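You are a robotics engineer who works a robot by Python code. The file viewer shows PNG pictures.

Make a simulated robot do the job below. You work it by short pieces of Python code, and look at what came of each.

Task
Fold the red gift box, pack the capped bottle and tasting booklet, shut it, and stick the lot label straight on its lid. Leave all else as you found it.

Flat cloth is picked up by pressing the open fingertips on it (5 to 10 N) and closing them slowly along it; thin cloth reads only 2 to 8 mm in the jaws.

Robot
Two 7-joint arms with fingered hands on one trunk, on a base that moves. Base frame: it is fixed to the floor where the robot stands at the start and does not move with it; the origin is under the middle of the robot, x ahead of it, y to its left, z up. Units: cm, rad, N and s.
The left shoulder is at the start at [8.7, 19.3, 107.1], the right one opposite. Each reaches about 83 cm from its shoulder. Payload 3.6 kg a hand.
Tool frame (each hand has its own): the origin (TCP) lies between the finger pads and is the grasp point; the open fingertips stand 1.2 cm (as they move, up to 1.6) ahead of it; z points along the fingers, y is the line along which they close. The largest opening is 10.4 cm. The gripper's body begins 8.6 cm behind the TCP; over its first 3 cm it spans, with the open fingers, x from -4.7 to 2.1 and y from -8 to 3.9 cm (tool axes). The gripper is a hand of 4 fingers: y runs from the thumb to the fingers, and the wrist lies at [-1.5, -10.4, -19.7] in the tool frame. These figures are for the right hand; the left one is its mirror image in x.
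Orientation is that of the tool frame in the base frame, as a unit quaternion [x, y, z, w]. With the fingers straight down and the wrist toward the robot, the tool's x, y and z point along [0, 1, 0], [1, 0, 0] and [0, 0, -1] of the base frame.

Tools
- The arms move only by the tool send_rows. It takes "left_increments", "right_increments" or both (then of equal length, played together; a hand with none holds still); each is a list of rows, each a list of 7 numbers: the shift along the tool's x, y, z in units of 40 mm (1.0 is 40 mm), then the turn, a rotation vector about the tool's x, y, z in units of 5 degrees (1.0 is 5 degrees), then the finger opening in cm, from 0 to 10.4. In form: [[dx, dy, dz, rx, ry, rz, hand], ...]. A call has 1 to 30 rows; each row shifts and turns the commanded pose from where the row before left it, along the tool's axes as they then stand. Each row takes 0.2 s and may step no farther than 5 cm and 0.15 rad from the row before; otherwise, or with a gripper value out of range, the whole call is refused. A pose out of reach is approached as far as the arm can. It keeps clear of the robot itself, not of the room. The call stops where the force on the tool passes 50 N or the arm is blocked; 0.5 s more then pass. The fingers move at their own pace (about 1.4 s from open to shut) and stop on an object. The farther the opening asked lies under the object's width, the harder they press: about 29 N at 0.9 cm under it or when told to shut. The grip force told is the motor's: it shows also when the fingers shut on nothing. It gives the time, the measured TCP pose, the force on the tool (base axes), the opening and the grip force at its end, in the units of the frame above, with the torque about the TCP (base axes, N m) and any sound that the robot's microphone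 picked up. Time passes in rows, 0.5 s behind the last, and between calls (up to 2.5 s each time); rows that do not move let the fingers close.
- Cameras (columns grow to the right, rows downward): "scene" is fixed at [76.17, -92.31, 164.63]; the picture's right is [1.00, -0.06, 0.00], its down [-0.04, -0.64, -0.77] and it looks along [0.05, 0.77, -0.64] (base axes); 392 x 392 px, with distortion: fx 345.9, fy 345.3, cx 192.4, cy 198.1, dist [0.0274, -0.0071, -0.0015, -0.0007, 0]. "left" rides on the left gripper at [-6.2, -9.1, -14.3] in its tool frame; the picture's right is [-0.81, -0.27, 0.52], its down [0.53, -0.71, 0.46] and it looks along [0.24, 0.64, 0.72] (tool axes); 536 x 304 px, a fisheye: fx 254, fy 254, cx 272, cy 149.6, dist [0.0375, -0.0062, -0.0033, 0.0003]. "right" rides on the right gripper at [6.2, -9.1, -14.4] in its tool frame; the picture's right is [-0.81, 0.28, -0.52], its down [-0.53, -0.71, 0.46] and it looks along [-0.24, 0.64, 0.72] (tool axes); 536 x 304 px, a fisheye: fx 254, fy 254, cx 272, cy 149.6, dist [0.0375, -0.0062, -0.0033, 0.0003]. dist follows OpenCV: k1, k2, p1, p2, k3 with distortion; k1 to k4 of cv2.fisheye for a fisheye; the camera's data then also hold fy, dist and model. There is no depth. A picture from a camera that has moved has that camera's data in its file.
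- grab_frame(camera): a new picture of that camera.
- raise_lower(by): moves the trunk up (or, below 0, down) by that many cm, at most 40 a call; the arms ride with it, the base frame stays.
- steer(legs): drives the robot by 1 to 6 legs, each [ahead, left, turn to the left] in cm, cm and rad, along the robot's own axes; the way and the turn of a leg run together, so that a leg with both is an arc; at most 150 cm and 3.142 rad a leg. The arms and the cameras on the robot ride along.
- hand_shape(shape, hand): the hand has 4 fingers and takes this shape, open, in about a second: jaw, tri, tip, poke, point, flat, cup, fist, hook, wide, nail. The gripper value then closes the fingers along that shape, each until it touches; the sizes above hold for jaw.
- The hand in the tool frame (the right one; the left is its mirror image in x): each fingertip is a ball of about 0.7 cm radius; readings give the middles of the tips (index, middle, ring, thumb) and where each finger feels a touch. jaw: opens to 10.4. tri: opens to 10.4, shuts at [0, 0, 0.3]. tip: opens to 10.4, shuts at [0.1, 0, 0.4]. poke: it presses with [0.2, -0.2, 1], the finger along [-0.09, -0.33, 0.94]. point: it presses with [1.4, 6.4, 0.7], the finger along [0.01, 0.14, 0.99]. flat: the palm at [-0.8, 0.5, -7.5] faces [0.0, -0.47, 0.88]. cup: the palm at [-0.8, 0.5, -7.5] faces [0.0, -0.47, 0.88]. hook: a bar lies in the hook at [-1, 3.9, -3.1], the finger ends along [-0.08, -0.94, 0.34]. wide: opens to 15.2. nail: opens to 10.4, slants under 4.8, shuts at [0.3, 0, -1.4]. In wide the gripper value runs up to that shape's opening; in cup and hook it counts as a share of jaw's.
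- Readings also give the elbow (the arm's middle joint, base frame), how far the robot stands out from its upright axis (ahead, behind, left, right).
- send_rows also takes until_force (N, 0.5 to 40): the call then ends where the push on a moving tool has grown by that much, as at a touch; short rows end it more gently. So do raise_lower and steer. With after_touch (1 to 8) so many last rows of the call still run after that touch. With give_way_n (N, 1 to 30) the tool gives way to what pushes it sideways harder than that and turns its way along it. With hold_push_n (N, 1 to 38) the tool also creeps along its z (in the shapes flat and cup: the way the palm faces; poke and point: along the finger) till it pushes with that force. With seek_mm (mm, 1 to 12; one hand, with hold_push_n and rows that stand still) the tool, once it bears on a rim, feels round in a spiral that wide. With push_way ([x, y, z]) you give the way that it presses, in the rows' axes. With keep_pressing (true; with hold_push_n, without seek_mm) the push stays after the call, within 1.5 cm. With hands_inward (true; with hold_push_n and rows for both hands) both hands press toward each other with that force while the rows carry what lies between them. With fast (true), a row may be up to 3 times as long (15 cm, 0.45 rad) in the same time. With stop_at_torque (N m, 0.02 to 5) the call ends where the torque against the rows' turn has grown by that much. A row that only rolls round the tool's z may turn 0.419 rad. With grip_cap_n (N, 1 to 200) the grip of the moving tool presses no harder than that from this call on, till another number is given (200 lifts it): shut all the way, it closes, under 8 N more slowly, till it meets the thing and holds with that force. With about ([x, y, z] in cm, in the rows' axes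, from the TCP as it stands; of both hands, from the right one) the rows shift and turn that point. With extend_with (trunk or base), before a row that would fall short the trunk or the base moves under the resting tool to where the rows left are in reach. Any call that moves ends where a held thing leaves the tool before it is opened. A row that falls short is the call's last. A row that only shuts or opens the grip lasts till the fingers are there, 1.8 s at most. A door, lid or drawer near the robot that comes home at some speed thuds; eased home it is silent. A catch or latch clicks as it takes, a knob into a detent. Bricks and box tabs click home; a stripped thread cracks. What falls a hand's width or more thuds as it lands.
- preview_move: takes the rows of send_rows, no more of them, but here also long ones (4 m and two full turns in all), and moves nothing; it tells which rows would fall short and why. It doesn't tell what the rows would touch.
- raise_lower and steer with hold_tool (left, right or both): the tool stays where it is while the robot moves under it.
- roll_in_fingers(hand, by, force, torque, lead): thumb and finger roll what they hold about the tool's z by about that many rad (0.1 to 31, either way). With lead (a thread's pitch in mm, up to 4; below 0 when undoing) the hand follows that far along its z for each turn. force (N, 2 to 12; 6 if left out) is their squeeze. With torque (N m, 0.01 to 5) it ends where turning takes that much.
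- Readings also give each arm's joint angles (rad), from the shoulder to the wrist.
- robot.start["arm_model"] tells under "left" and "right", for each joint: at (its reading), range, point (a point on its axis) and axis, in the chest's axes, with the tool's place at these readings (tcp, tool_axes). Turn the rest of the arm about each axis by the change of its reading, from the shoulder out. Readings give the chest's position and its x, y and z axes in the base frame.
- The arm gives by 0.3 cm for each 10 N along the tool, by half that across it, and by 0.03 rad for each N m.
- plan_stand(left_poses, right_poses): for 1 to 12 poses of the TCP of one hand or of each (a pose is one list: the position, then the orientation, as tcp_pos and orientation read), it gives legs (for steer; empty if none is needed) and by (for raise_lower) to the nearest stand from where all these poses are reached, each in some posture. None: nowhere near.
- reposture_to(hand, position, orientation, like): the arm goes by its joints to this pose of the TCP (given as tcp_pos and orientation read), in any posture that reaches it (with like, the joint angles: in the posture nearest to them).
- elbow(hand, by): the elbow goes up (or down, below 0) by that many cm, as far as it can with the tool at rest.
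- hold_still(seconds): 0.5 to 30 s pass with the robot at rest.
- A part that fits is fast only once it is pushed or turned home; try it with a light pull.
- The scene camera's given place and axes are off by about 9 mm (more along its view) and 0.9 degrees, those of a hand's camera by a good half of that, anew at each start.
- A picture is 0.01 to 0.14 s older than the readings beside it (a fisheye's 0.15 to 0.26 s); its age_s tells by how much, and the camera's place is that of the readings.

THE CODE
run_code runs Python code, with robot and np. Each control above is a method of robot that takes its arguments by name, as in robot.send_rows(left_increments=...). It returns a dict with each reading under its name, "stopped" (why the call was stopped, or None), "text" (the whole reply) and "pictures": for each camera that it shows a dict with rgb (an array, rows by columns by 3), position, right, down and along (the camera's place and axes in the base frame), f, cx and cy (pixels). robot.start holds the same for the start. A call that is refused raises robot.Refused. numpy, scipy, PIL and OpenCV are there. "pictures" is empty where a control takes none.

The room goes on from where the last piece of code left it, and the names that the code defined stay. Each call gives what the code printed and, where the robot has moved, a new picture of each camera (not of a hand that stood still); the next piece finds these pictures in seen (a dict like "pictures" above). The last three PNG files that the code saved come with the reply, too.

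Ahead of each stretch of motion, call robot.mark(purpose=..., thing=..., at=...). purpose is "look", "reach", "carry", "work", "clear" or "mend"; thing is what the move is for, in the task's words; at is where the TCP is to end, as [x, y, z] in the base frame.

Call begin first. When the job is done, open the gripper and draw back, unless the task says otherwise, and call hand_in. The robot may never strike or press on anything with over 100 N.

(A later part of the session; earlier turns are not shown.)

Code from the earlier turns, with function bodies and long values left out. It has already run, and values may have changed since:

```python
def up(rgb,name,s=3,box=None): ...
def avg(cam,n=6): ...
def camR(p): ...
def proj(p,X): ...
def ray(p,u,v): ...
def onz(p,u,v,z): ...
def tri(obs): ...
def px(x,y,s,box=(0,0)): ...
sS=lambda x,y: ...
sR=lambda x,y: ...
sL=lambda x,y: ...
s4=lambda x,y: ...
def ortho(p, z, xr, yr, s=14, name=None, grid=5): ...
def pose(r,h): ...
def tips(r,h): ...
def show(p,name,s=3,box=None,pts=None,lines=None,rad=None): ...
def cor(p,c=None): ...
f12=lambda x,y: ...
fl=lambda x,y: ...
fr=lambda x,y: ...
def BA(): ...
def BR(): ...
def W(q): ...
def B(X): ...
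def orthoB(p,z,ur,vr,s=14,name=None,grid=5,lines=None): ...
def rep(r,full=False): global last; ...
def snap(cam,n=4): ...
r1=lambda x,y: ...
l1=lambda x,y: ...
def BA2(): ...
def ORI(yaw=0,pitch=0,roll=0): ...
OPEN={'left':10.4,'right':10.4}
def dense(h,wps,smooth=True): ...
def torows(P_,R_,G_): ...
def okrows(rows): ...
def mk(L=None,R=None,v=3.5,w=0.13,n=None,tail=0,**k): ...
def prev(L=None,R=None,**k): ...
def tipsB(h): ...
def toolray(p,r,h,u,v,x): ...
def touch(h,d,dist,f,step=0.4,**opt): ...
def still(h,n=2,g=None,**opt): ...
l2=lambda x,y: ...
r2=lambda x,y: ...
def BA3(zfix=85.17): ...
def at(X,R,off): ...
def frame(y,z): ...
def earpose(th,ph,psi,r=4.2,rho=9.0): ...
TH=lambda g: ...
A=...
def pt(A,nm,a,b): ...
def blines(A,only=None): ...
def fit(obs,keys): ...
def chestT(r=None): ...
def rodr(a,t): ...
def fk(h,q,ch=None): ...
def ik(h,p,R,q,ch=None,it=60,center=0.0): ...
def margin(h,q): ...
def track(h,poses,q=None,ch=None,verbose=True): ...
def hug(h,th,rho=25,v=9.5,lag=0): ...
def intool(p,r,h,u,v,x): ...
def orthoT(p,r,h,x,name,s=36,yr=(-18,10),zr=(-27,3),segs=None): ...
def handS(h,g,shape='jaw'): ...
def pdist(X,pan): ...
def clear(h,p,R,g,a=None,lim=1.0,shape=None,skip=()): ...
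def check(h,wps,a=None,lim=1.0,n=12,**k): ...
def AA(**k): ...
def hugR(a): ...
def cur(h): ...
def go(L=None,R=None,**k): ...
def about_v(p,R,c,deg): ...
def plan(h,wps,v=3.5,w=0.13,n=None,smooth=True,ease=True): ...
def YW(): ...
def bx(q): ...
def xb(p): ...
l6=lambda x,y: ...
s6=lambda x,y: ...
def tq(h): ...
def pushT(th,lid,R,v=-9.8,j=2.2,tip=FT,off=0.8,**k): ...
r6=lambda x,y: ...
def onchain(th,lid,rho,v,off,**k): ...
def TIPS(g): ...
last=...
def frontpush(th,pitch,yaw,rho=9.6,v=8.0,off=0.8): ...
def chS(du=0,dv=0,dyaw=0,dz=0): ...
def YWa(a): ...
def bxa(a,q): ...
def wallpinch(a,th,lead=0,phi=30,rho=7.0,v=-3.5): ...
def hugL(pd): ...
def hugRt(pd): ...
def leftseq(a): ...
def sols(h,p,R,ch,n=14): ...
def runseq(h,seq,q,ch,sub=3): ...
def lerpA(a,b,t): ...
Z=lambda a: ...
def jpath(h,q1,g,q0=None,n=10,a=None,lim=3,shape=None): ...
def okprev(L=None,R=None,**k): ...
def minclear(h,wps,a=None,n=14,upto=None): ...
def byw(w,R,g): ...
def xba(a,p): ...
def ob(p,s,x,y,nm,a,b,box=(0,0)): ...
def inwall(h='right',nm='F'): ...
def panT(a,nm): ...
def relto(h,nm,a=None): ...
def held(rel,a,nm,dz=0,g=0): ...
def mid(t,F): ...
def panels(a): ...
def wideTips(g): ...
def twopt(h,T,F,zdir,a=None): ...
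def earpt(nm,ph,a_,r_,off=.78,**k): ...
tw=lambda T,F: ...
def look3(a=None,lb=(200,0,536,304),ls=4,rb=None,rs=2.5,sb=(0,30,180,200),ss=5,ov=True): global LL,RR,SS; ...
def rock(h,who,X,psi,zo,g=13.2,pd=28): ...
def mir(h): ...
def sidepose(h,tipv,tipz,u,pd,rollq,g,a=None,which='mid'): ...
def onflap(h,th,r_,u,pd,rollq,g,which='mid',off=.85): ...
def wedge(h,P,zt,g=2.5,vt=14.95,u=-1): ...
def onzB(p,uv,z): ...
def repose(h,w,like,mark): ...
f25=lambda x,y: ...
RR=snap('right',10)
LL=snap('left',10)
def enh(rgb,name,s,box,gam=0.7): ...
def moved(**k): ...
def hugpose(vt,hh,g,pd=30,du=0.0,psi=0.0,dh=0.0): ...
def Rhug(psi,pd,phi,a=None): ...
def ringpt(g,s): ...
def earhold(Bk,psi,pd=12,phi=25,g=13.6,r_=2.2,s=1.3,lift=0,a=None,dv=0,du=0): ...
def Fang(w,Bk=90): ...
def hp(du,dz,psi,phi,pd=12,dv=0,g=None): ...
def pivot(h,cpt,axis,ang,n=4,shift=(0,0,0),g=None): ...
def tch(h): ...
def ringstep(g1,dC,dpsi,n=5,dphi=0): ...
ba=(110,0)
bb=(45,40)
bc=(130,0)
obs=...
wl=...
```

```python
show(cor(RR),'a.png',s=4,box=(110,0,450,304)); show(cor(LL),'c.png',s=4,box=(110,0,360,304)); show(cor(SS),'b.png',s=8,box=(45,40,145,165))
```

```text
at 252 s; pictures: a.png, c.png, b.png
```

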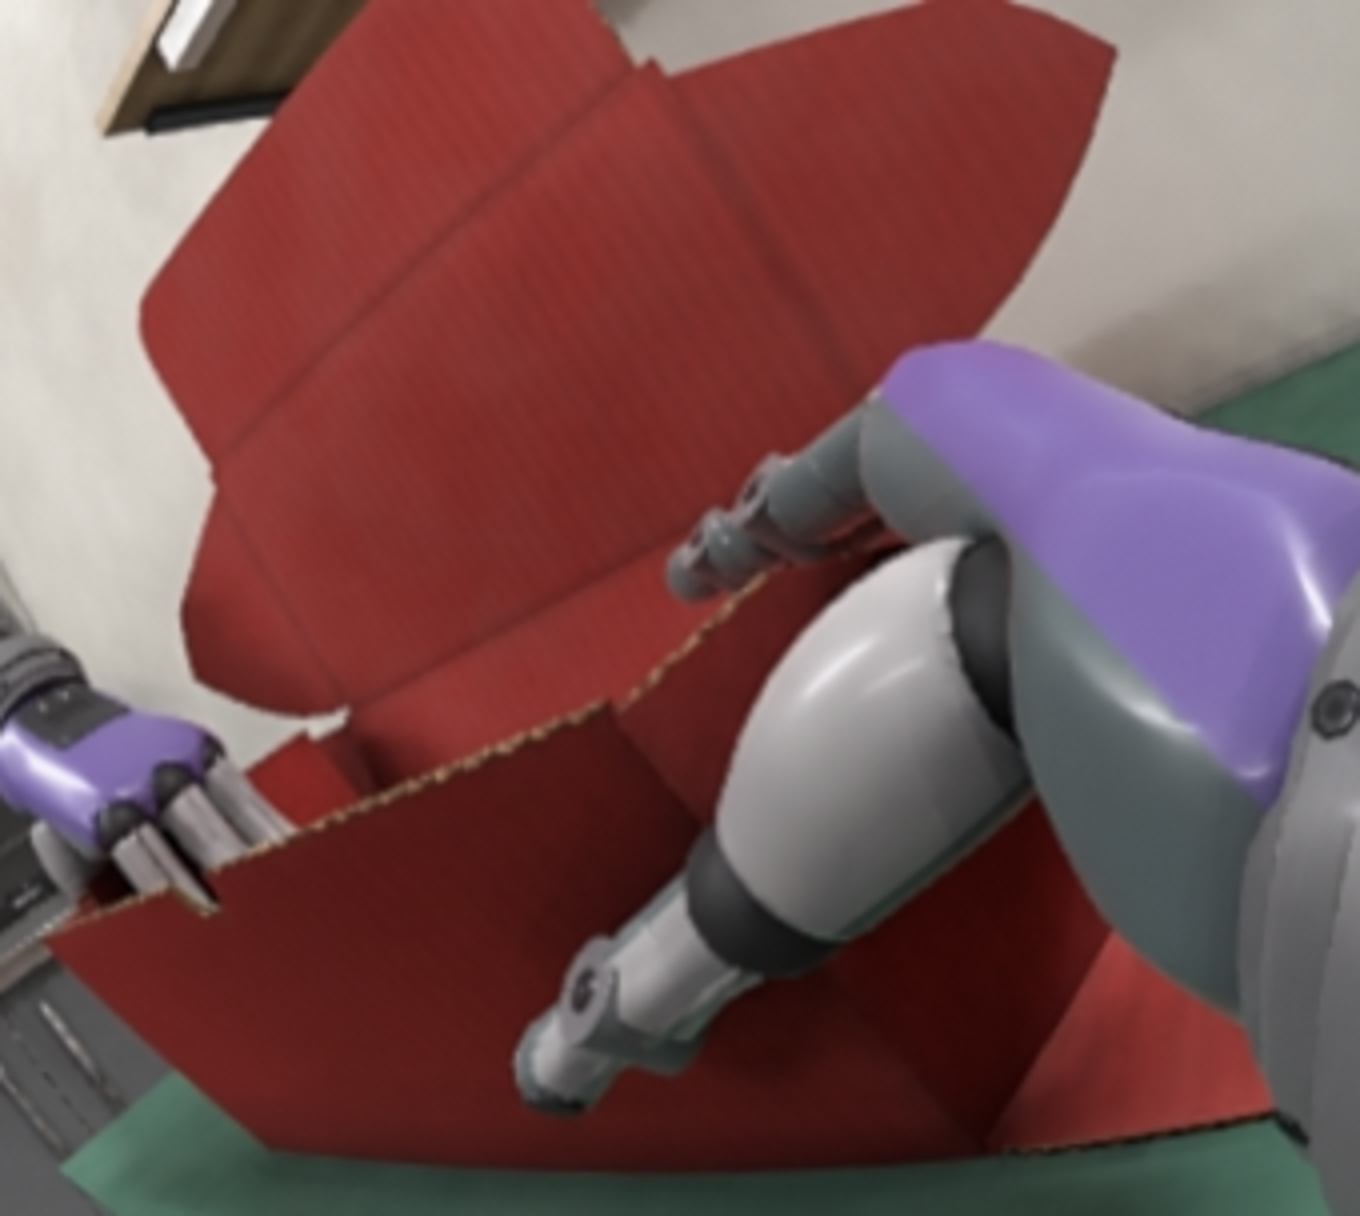

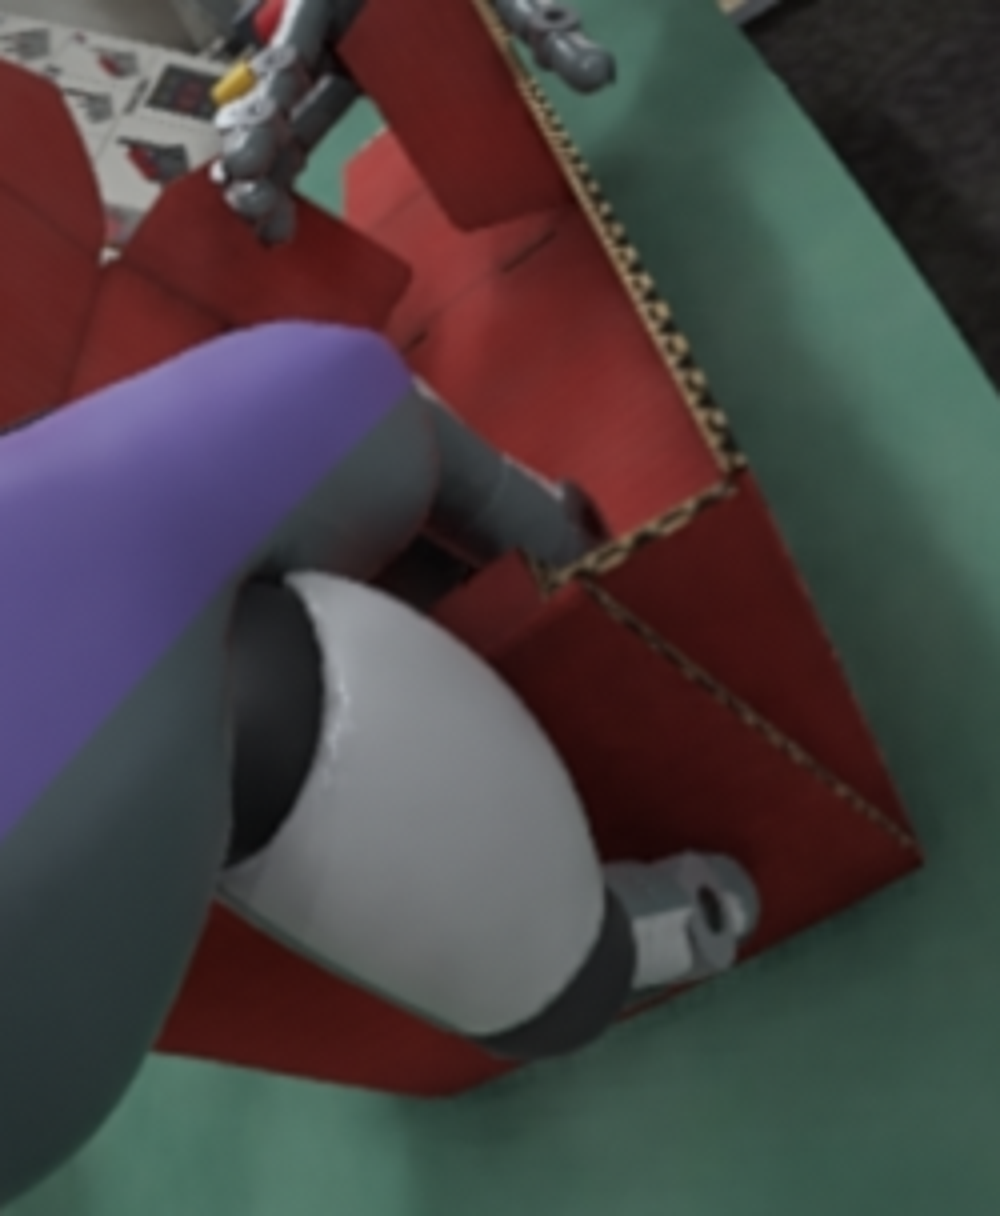

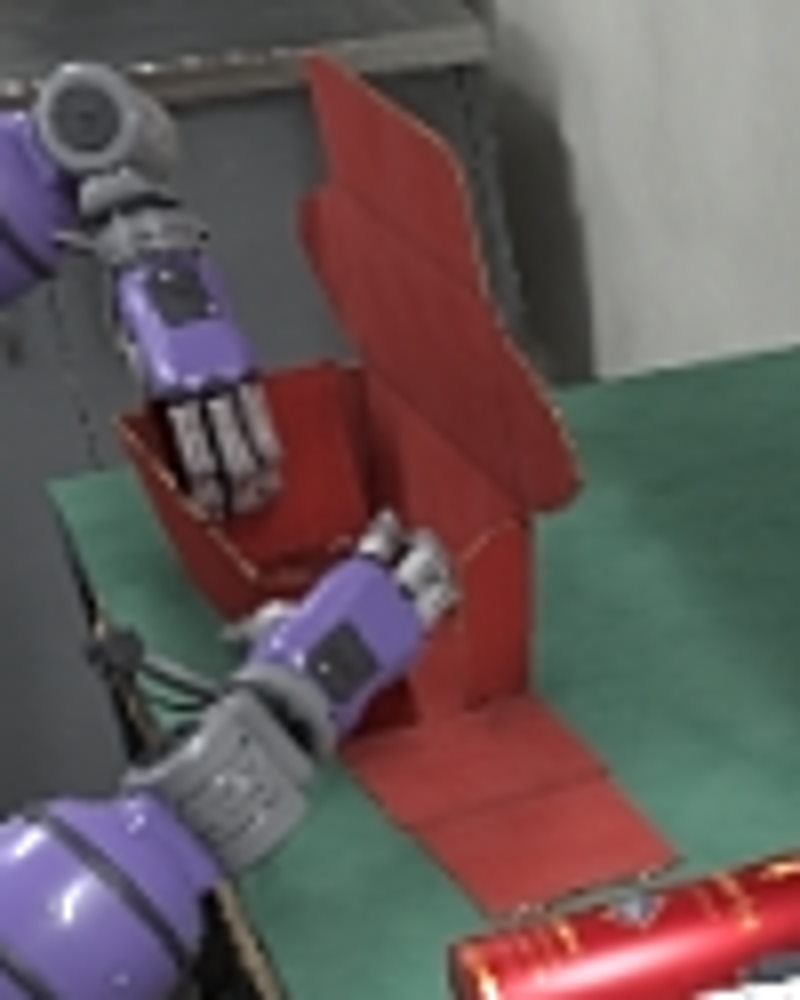

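```python
ba=(110,0);bb=(45,40);bc=(110,0)
obs=[ob(RR,4,607,703,'F',-13.8,11.35,ba),ob(RR,4,45,938,'F',13.8,11.35,ba),ob(RR,4,272,1149,'F',14.2,0,ba),ob(RR,4,1003,1150,'base',-14.2,-6.3,ba),
ob(RR,4,653,58,'lid',-13.18,11.9,ba),ob(RR,4,210,470,'lid',13.18,11.9,ba),ob(RR,4,1116,48,'dR',5.15,10.25,ba),ob(RR,4,348,706,'B',13.18,11.35,ba),ob(RR,4,305,732,'iL',5.95,0,ba),ob(RR,4,775,568,'FR',10.9,3.6,ba),
ob(LL,4,738,465,'F',13.8,11.35,bc),ob(LL,4,923,862,'oL',-6.3,0,bc),ob(LL,4,440,1098,'oL',6.3,0,bc),ob(LL,4,582,585,'oL',-6.3,11.45,bc),ob(LL,4,413,268,'BR',.8,5.9,bc),ob(LL,4,522,552,'iL',-5.95,0,bc),ob(LL,4,336,43,'FR',9.55,5.9,bc),ob(LL,4,103,265,'B',-13.18,11.35,bc),ob(LL,4,168,183,'BR',10.9,3.6,bc),
ob(SS,8,682,857,'iR',5.55,11.05,bb),ob(SS,8,488,917,'iR',-5.55,11.05,bb),ob(SS,8,532,690,'base',-14.2,6.3,bb),ob(SS,8,460,565,'BR',9.55,5.9,bb),ob(SS,8,528,514,'B',-13.8,11.35,bb),ob(SS,8,113,420,'F',13.8,11.35,bb)]
fit(obs,['du','dv','yaw','F','Bk','FR','BR','oL','sL','lid'])
A['iL']=172-A['sL']
tch('right'); tch('left')
p,R=cur('right'); print(clear('right',p,R,9.8,A,1.2))
zz=YWa(A).inv().apply(R.apply([0,0,1])); yy=YWa(A).inv().apply(R.apply([0,1,0])); print('psi',np.degrees(np.arctan2(zz[0],zz[1])),'pd',-np.degrees(np.arcsin(zz[2])),'phi',np.degrees(np.arcsin(yy[2]/np.hypot(zz[0],zz[1]))))
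show(cor(RR),'r9.png',s=2.5,lines=blines(A))
```

```text
{'du': -4.66, 'dv': 5.01, 'yaw': 3.32, 'F': 79.59, 'Bk': 80.83, 'FR': 65.76, 'BR': 67.82, 'oL': 89.51, 'sL': 63.7, 'lid': 9.64} res [-0.7 -0.  -0.1 -2.  -0.9 -2.4 -0.6 -0.1  0.9 -1.  -0.4  0.7  2.2  0.9  1.3  0.4  0.8 -2.4  0.5 -1.8  0.5 -0.4  1.7  0.6  0.1  1.  -0.3  0.9 -0.1
 -1.7  0.2 -0.6 -1.1  0.8 -0.2 -1.2 -0.  -2.4  0.6  0.5  1.   0.3  0.5  0.2 -0.6 -0.9  0.4 -0.9  0.  -1.4]
[[0.59, -10.25, 10.82], [1.4, -10.79, 9.41], [1.94, -11.67, 8.02], [-9.4, -9.89, 6.03]]
left touch [-4.65 11.99  4.36]
left touch [-2.81 12.01  4.37]
left touch [-1.13 12.09  4.69]
left touch [-3.95 14.17  4.65]
[[-4.6, 11.58, 4.37], [-2.76, 11.46, 4.56], [-1.09, 11.48, 4.72], [-3.9, 14.77, 4.59]]
{'F:thumb': 0.5, 'F:thumbtip': 1.0, 'FR:index': 0.3, 'FR:thumb': 0.5, 'FR:ring': 0.5, 'FR:middle': 1.0, 'BR:middletip': 0.6, 'BR:middle': 0.6, 'BR:ringtip': 0.8, 'BR:ring': 0.8}
psi 9.679845503582825 pd 11.924480392499447 phi 23.39127859795312
at 252 s; pictures: r9.png
```

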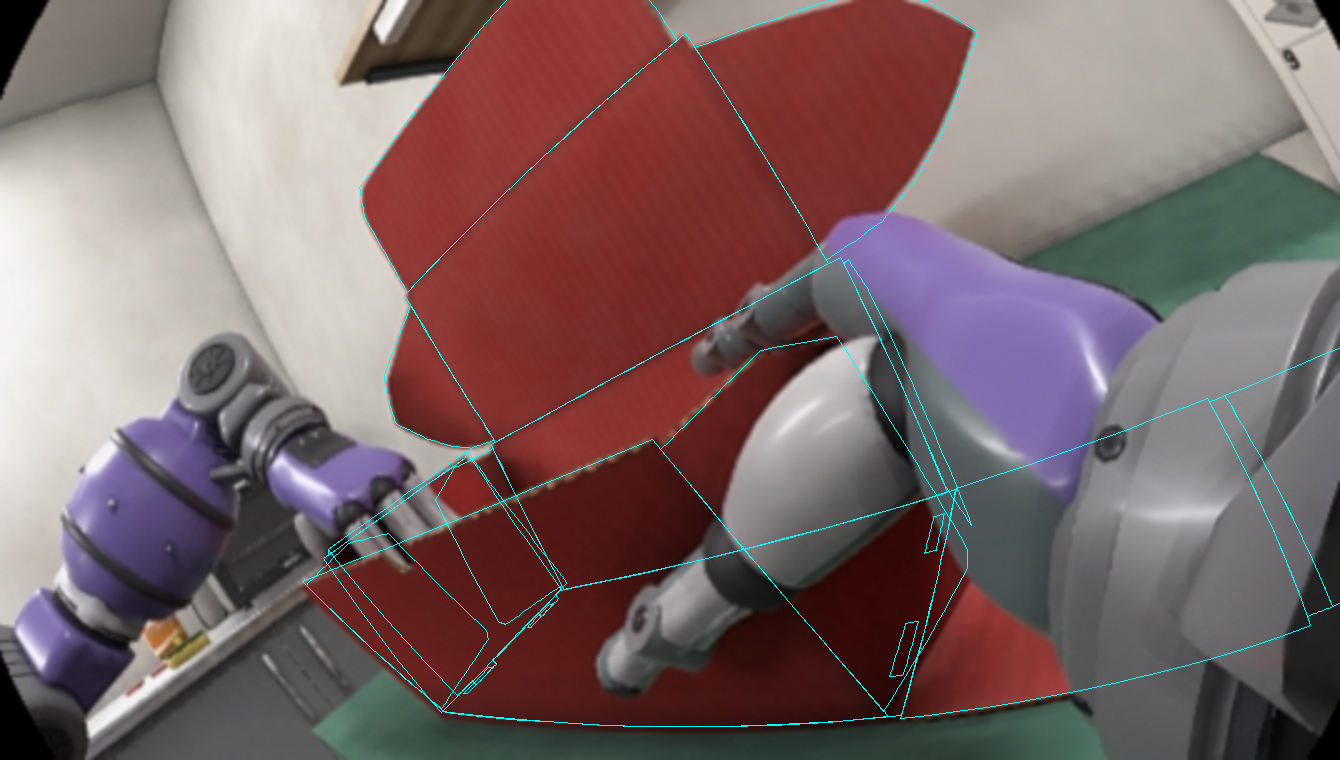

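```python
GH=14.8
p,R=cur('right'); V_=YWa(A).apply([0,1,0]); U_=YWa(A).apply([1,0,0])
wh=earhold(A['Bk'],1,phi=25,g=GH,r_=2.2,s=1.5,lift=.6); wl_=earhold(A['Bk'],1,phi=25,g=GH,r_=2.2,s=1.5,lift=-.9)
w1=(p+[0,0,2.6]-.3*V_+.2*U_,R,10.2); w2=(p+[0,0,4.3]-.9*V_+1.2*U_,Rhug(6,12,25),12.6)
wp=[w1,w2,wh]
check('right',wp,A,.8,n=12); print(okprev(R=wp))
```

```text
0 [-8.23 -5.75 93.46] err 0.0 mar 0.86 {'F:thumb': 0.5, 'FR:index': 0.3, 'FR:thumb': 0.5, 'FR:ring': 0.5, 'BR:middletip': 0.6, 'BR:middle': 0.6, 'BR:ringtip': 0.8, 'BR:ring': 0.8}
1 [-8.16 -5.87 94.71] err 0.0 mar 0.85 {'F:thumb': 0.2, 'F:thumbtip': 0.7, 'FR:thumb': 0.2}
2 [-8.07 -5.98 95.73] err 0.0 mar 0.85 {'F:thumb': -0.0, 'F:thumbtip': 0.5, 'FR:thumb': -0.0}
3 [-7.94 -6.09 96.34] err 0.0 mar 0.83 {'F:thumb': -0.1, 'F:thumbtip': 0.4, 'FR:thumb': -0.1}
4 [-7.77 -6.21 96.84] err 0.0 mar 0.81 {'F:thumb': -0.2, 'F:thumbtip': 0.3, 'FR:thumb': -0.2, 'FR:thumbtip': 0.6}
5 [-7.57 -6.33 97.26] err 0.0 mar 0.80 {'F:thumb': -0.3, 'F:thumbtip': 0.1, 'FR:thumb': -0.3, 'FR:thumbtip': 0.3}
6 [-7.33 -6.44 97.57] err 0.0 mar 0.78 {'F:thumb': -0.3, 'F:thumbtip': -0.0, 'FR:thumb': -0.3, 'FR:thumbtip': 0.0}
7 [-7.09 -6.54 97.74] err 0.0 mar 0.76 {'F:thumb': -0.3, 'F:thumbtip': -0.2, 'FR:thumb': -0.3, 'FR:thumbtip': -0.2}
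8 [-6.84 -6.62 97.74] err 0.0 mar 0.74 {'F:thumb': -0.3, 'F:thumbtip': -0.2, 'FR:thumb': -0.3, 'FR:thumbtip': -0.2}
9 [-6.58 -6.7  97.62] err 0.0 mar 0.73 {'F:thumb': -0.2, 'F:thumbtip': -0.1, 'FR:thumb': -0.2, 'FR:thumbtip': -0.1}
10 [-6.29 -6.77 97.37] err 0.0 mar 0.71 {'F:thumbtip': -0.0, 'F:thumb': 0.1, 'FR:thumbtip': -0.0, 'FR:thumb': 0.1}
11 [-5.99 -6.84 96.99] err 0.0 mar 0.69 {'F:thumbtip': 0.0, 'F:thumb': 0.4, 'FR:thumbtip': 0.0, 'FR:thumb': 0.3, 'BR:ringtip': 0.7}
12 [-5.68 -6.89 96.48] err 0.0 mar 0.68 {'F:thumbtip': 0.2, 'F:thumb': 0.7, 'FR:thumbtip': 0.2, 'FR:thumb': 0.6, 'BR:ringtip': 0.4, 'lid:ringtip': 0.3, 'dR:ringtip': 0.3}
(True, 6, 'every row is in reach')
at 252 s; pictures: scene
```

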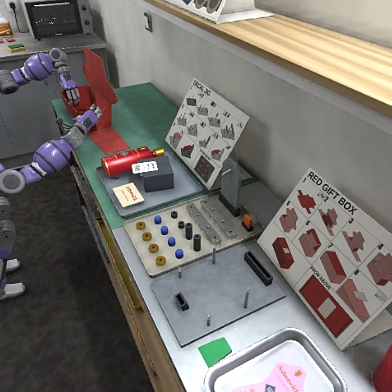

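```python
wh=earhold(A['Bk'],0,phi=27,g=GH,r_=2.4,s=1.4,lift=.5); wl_=earhold(A['Bk'],0,phi=27,g=GH,r_=2.4,s=1.4,lift=-.9)
w1=(p+[0,0,2.2]-.9*V_-.1*U_,Rhug(7,12,26),10.6); w2=(p+[0,0,3.5]-1.5*V_+.9*U_,Rhug(3,12,29),12.8)
wp=[w1,w2,wh]
check('right',wp,A,.6,n=10)
if minclear('right',wp,A)>=0.15:
    r=go(R=[(*w1,2),(*w2,2),(*wh,3)],mark=('mend','red gift box (retake the back ear)','R'))
    r=go(R=[(*wl_,4)],ease=False,until_force=3.5)
    tch('right'); print(last['right_fingertips']); look3(A,lb=None,ls=2.5)
```

```text
0 [-8.23 -5.75 93.46] err 0.0 mar 0.86 {'F:thumb': 0.5, 'FR:index': 0.3, 'FR:thumb': 0.5, 'FR:ring': 0.5, 'BR:middletip': 0.6, 'BR:middle': 0.6}
1 [-8.27 -6.27 94.73] err 0.0 mar 0.84 {'F:thumb': 0.4, 'FR:thumb': 0.4}
2 [-8.28 -6.64 95.63] err 0.0 mar 0.81 {'F:thumb': 0.4, 'FR:thumb': 0.4}
3 [-8.19 -6.84 96.12] err 0.0 mar 0.78 {'F:thumb': 0.5, 'FR:thumb': 0.5}
4 [-7.95 -7.   96.53] err 0.0 mar 0.76 {'F:thumb': 0.5, 'FR:thumb': 0.5}
5 [-7.64 -7.12 96.82] err 0.0 mar 0.73 {'F:thumb': 0.4, 'F:thumbtip': 0.5, 'FR:thumb': 0.4, 'FR:thumbtip': 0.5}
6 [-7.31 -7.19 96.96] err 0.0 mar 0.71 {'F:thumb': 0.5, 'F:thumbtip': 0.5, 'FR:thumb': 0.5, 'FR:thumbtip': 0.5}
7 [-7.   -7.22 96.93] err 0.0 mar 0.69 {'F:thumbtip': 0.5, 'FR:thumbtip': 0.5}
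8 [-6.67 -7.24 96.79] err 0.0 mar 0.68 {'F:thumbtip': 0.5, 'FR:thumbtip': 0.5}
9 [-6.3  -7.26 96.53] err 0.0 mar 0.67 {'F:thumbtip': 0.6, 'FR:thumbtip': 0.6, 'BR:ringtip': 0.5}
10 [-5.91 -7.26 96.13] err 0.0 mar 0.66 {'BR:ringtip': 0.3, 'lid:ringtip': 0.6, 'dR:ringtip': 0.6}
t 253.7 stopped: None
left B [-9.24 17.99 89.95] z [ 0.   -0.01 -1.  ] y [ 0.07 -1.    0.01] F [-0.13 -1.93  5.3 ] w 1.88 g 29.5 q [1.813, 0.525, -0.682, 1.051, 1.527, -1.702, -1.08]
right B [-5.77 -7.24 96.13] z [-0.06  0.98 -0.21] y [0.88 0.15 0.45] F [-0.21 -0.68 -0.1 ] w 14.88 g 0.1 q [1.333, 0.393, -0.295, 1.236, 1.984, -0.937, -0.195]
  | left_touch: [[-0.86, 1.15, 0.39], [1.08, 1.22, 0.39], [2.77, 1.22, 0.11], [-0.19, -0.98, 0.26]]
  | right joints allow a turn about the tool's z of: [2.269, -0.698]
  | stops so far: 1, the hardest at 55 N
t 254.9 stopped: None
left B [-9.28 17.97 89.95] z [ 0.   -0.01 -1.  ] y [ 0.07 -1.    0.01] F [-0.62 -2.03  4.9 ] w 1.81 g 28.6 q [1.813, 0.525, -0.682, 1.051, 1.527, -1.702, -1.082]
right B [-5.99 -7.21 94.85] z [-0.05  0.98 -0.21] y [0.88 0.15 0.45] F [0.06 1.3  2.5 ] w 14.91 g 0.0 q [1.307, 0.389, -0.288, 1.236, 1.981, -0.934, -0.223]
  | left_touch: [[-0.7, 1.23, 0.41], [1.1, 1.13, 0.31], [2.82, 1.09, 0.13], [-0.08, -0.91, 0.24]]
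  | right_touch: [-, -, [-3.12, 7.94, -2.33], -]
  | right joints allow a turn about the tool's z of: [2.269, -0.698]
  | stops so far: 1, the hardest at 55 N
right touch [  6.44 -14.26  11.04]
[[4.85, -12.51, 14.18], [5.74, -12.68, 12.6], [6.55, -13.43, 11.5], [-9.22, -14.15, 6.33]]
[[0.67, 8.1, -1.31], [-1.14, 8.17, -1.13], [-2.61, 8.32, -1.62], [0.0, -8.08, -1.3]]
at 255 s; pictures: scene, right, r9.png, l9.png, s9.png
```

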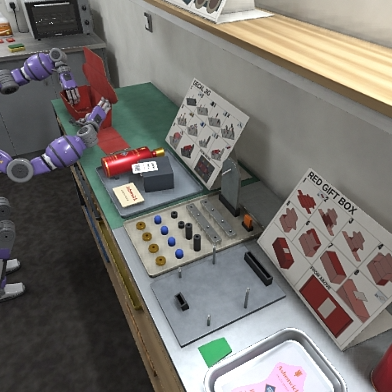

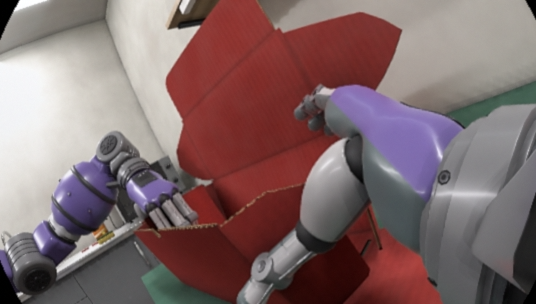

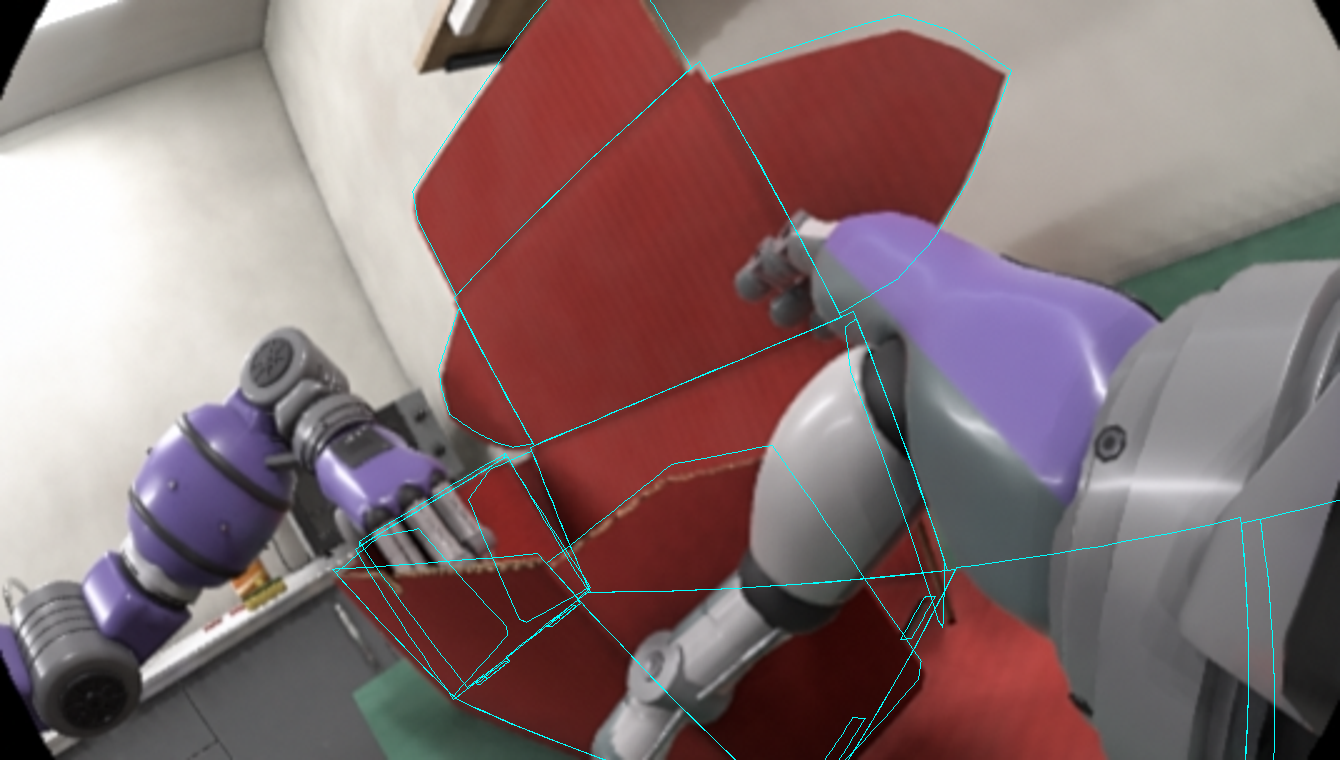

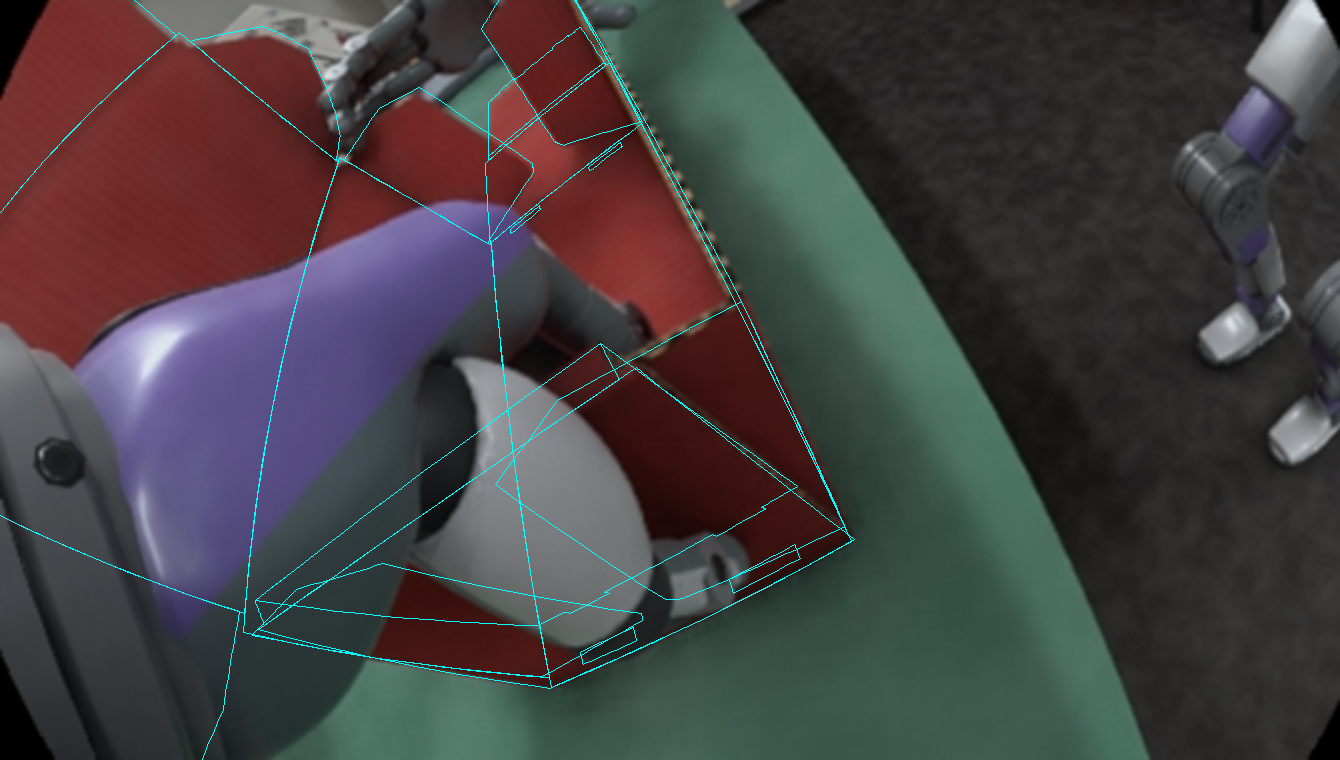

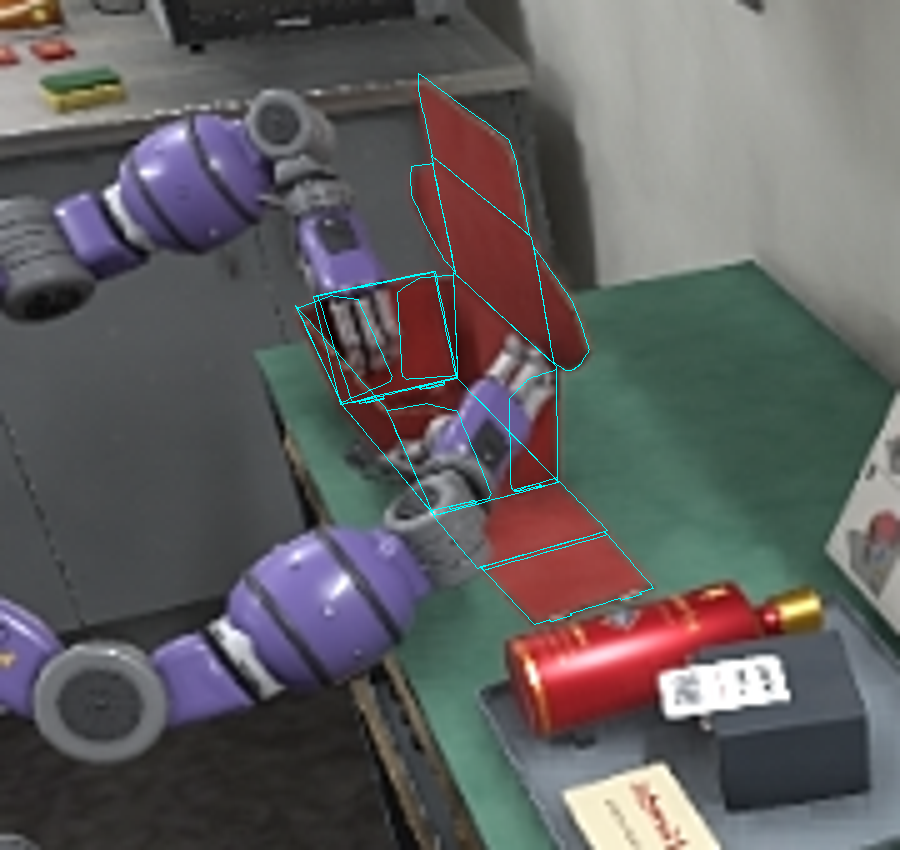

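```python
wl=wedge('left',5,4.65,g=3.6,vt=15.1,u=-3.8)
r=go(L=[(*wl,4)],mark=('work','red gift box (ease the left inner wall back)'))
tch('left')
if not r['stopped']:
    pw=[float(x) for x in cur('right')[1].inv().apply([0,0,-1])]
    p,R=cur('right'); first=[(p+[0,0,-.25],R,GH,2)]
    st=[(w[0]+[0,0,-.3],w[1],w[2],1) for w in ringstep(14.8,(-1.85,0,-.05),4,n=5,dphi=-0)]
    r=go(R=first+st,ease=False,smooth=False,tail=1,mark=('work','red gift box (draw the long walls upright)','R'),hold_push_n=9,push_way=pw,keep_pressing=True)
    tch('right'); print(last['right_fingertips'])
look3(AA(Bk=90),lb=None,ls=2.5)
```

```text
t 257.2 stopped: None
left B [-9.25 17.62 90.33] z [ 0.01 -0.09 -1.  ] y [ 0.06 -0.99  0.09] F [ 1.   -0.69  0.2 ] w 3.7 g 0.0 q [1.789, 0.527, -0.639, 1.04, 1.574, -1.688, -1.103]
right B [-6.03 -7.21 94.9 ] z [-0.05  0.98 -0.22] y [0.88 0.14 0.46] F [ 0.9 -0.2  4.8] w 14.91 g 0.0 q [1.307, 0.389, -0.284, 1.236, 1.983, -0.935, -0.234]
  | left_touch: [[-0.64, 1.92, 0.57], [1.07, 1.79, 0.62], -, -]
  | right_touch: [-, -, [-3.21, 7.85, -2.47], -]
  | left joints allow a turn about the tool's z of: [0.524, -3.84]
  | stops so far: 1, the hardest at 55 N
left touch [-4.47 10.89  4.76]
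left touch [-2.77 11.02  4.7 ]
[[-4.32, 10.25, 5.09], [-2.75, 10.35, 4.92], [-1.1, 10.32, 5.36], [-3.82, 15.41, 4.63]]
t 259.1 stopped: None
left B [-9.29 17.6  90.37] z [ 0.01 -0.09 -1.  ] y [ 0.06 -0.99  0.09] F [ 0.31 -0.04 -0.2 ] w 3.7 g 0.2 q [1.789, 0.527, -0.639, 1.04, 1.574, -1.688, -1.103]
right B [-7.69 -6.93 94.59] z [ 0.02  0.98 -0.21] y [0.88 0.08 0.46] F [-0.3  -0.63  7.9 ] w 14.91 g 0.1 q [1.196, 0.421, -0.281, 1.421, 1.927, -0.806, -0.155]
  | left_touch: [[-0.61, 1.88, 0.66], [1.1, 1.93, 0.56], -, -]
  | right_still pressing with: 9
  | right_touch: [-, -, [-3.17, 7.91, -2.35], -]
  | right joints allow a turn about the tool's z of: [2.618, -1.047]
  | stops so far: 1, the hardest at 55 N
right touch [  4.6  -14.47  10.66]
[[3.05, -12.63, 14.03], [3.95, -12.86, 12.46], [4.66, -13.56, 11.16], [-10.97, -13.25, 5.95]]
[[0.67, 8.1, -1.31], [-1.14, 8.17, -1.13], [-2.74, 8.17, -1.49], [0.0, -8.08, -1.3]]
at 259 s; pictures: scene, right, left, r9.png, l9.png, s9.png
```

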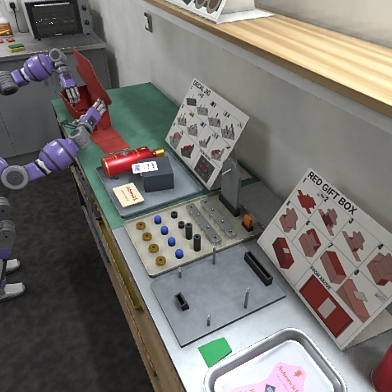

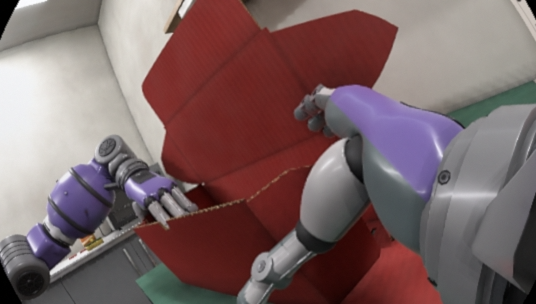

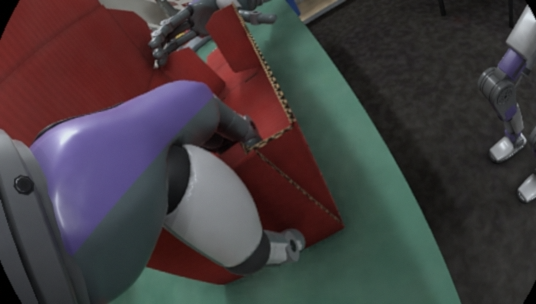

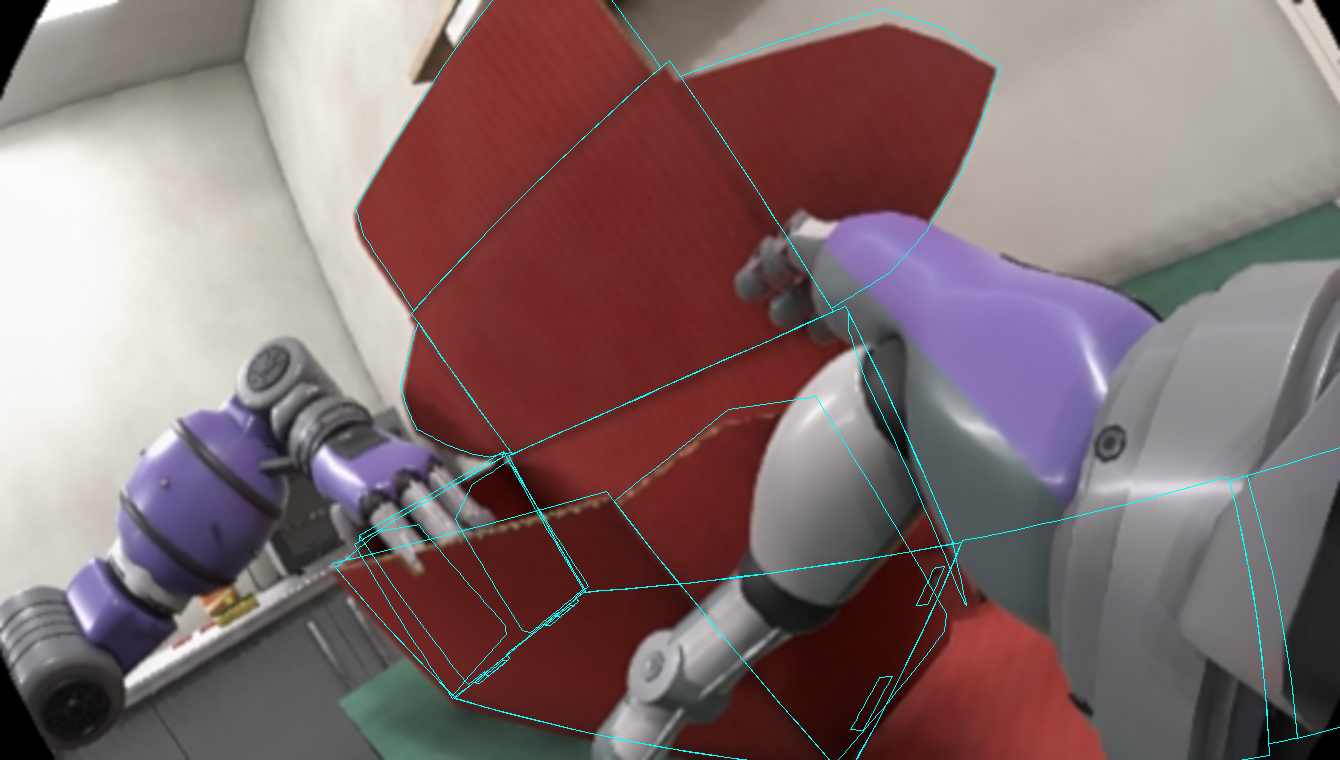

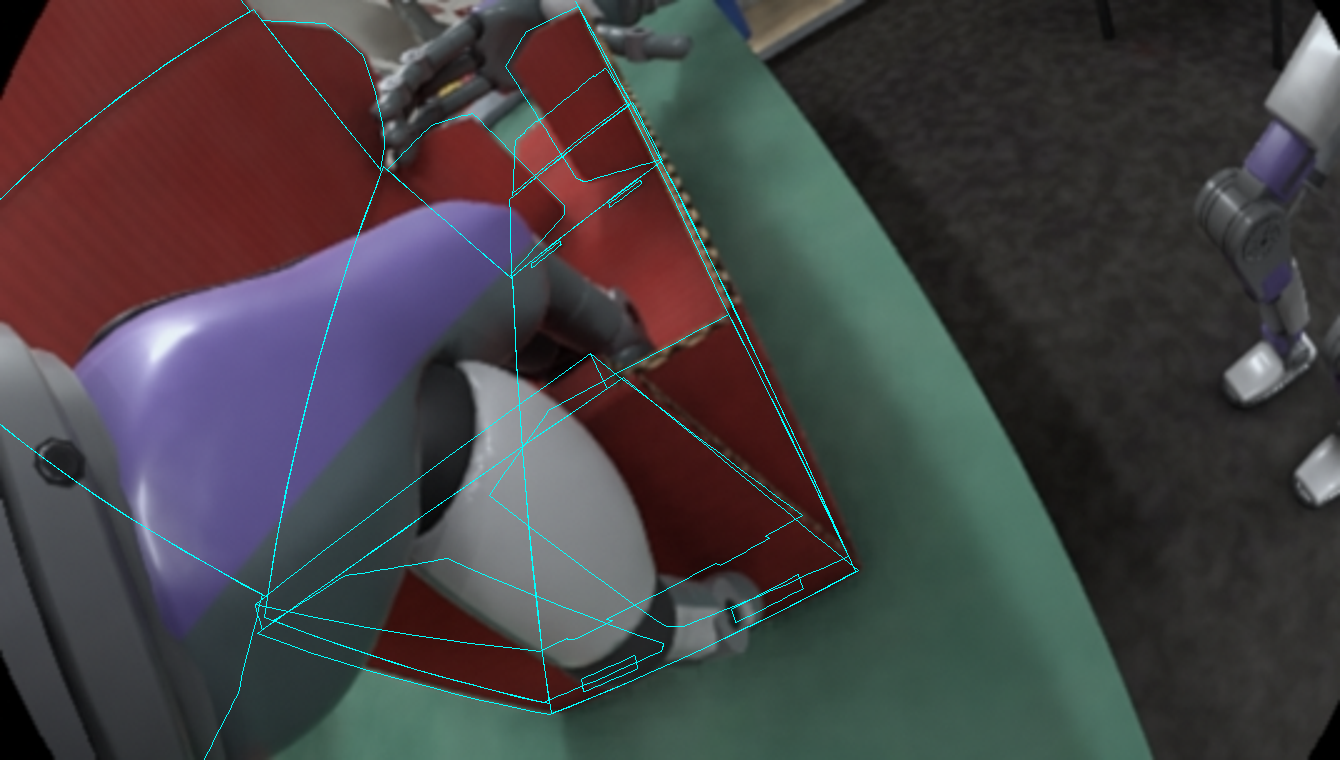

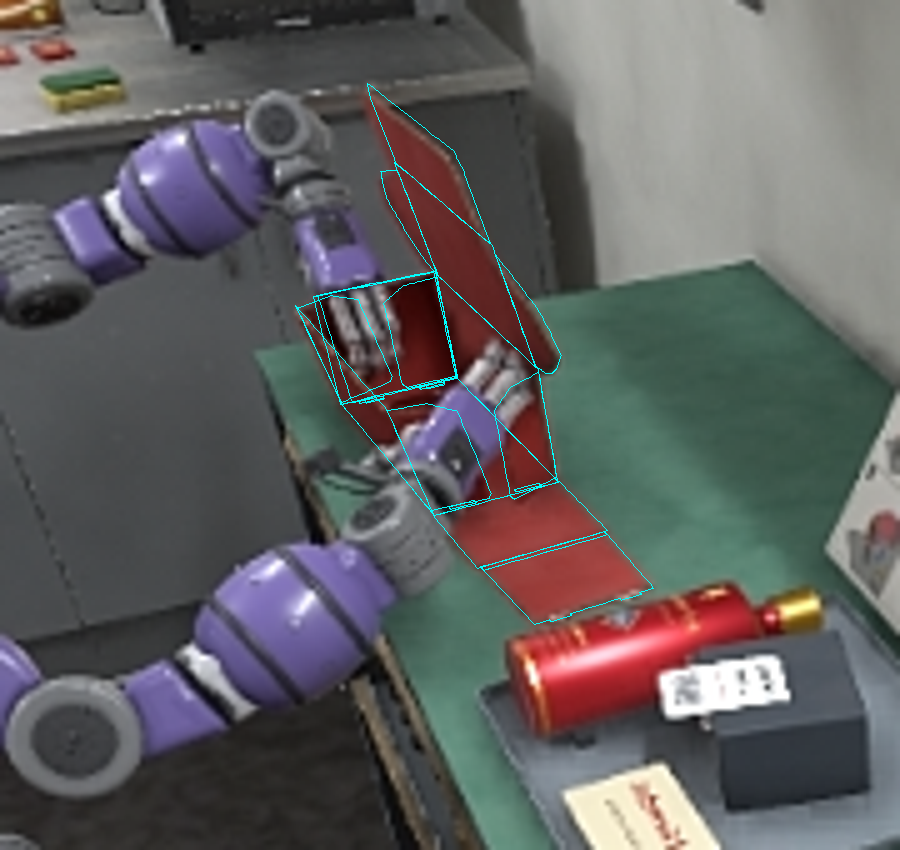

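```python
pw=[float(x) for x in cur('right')[1].inv().apply([0,0,-1])]
r=go(R=ringstep(11.4,(-.25,.35,0),3,n=9),ease=False,smooth=False,tail=2,hold_push_n=10,push_way=pw,keep_pressing=True)
print(last['right_fingertips']); tch('right'); tch('left')
look3(AA(F=88,Bk=90),lb=None,ls=2.5)
```

```text
t 261.6 stopped: stopped in row 10 (right hand): the held thing left the tool; the commanded pose is now the measured one
left B [-9.25 17.61 90.35] z [ 0.01 -0.09 -1.  ] y [ 0.06 -0.99  0.09] F [ 0.52 -1.02 -0.6 ] w 3.75 g 0.1 q [1.789, 0.527, -0.639, 1.04, 1.574, -1.689, -1.103]
right B [-6.51 -7.1  94.69] z [ 0.06  0.98 -0.21] y [0.89 0.05 0.46] F [-0.86  0.51  2.7 ] w 13.28 g 5.4 q [1.208, 0.415, -0.284, 1.412, 1.895, -0.768, -0.134]
  | left_touch: [[-0.58, 1.88, 0.53], -, -, -]
  | right_touch: [-, -, [-3.13, 7.91, -2.2], [-0.3, -5.43, -1.97]]
  | right joints allow a turn about the tool's z of: [2.618, -1.047]
  | stops so far: 1, the hardest at 55 N
  | stopped in row 10 (right hand): the held thing left the tool; the commanded pose is now the measured one
[[0.66, 6.8, -0.48], [-1.11, 7.13, -0.43], [-2.53, 8.31, -1.63], [0.04, -7.06, -0.54]]
right touch [  5.62 -14.91  10.91]
right touch [ -7.46 -13.93   7.18]
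[[3.15, -12.33, 13.31], [4.23, -12.71, 11.93], [5.77, -14.22, 11.49], [-8.9, -12.46, 6.43]]
left touch [-4.42 10.92  4.81]
[[-4.33, 10.25, 5.11], [-2.76, 10.3, 4.98], [-1.11, 10.3, 5.38], [-3.82, 15.4, 4.66]]
at 262 s; pictures: scene, right, r9.png, l9.png, s9.png
```

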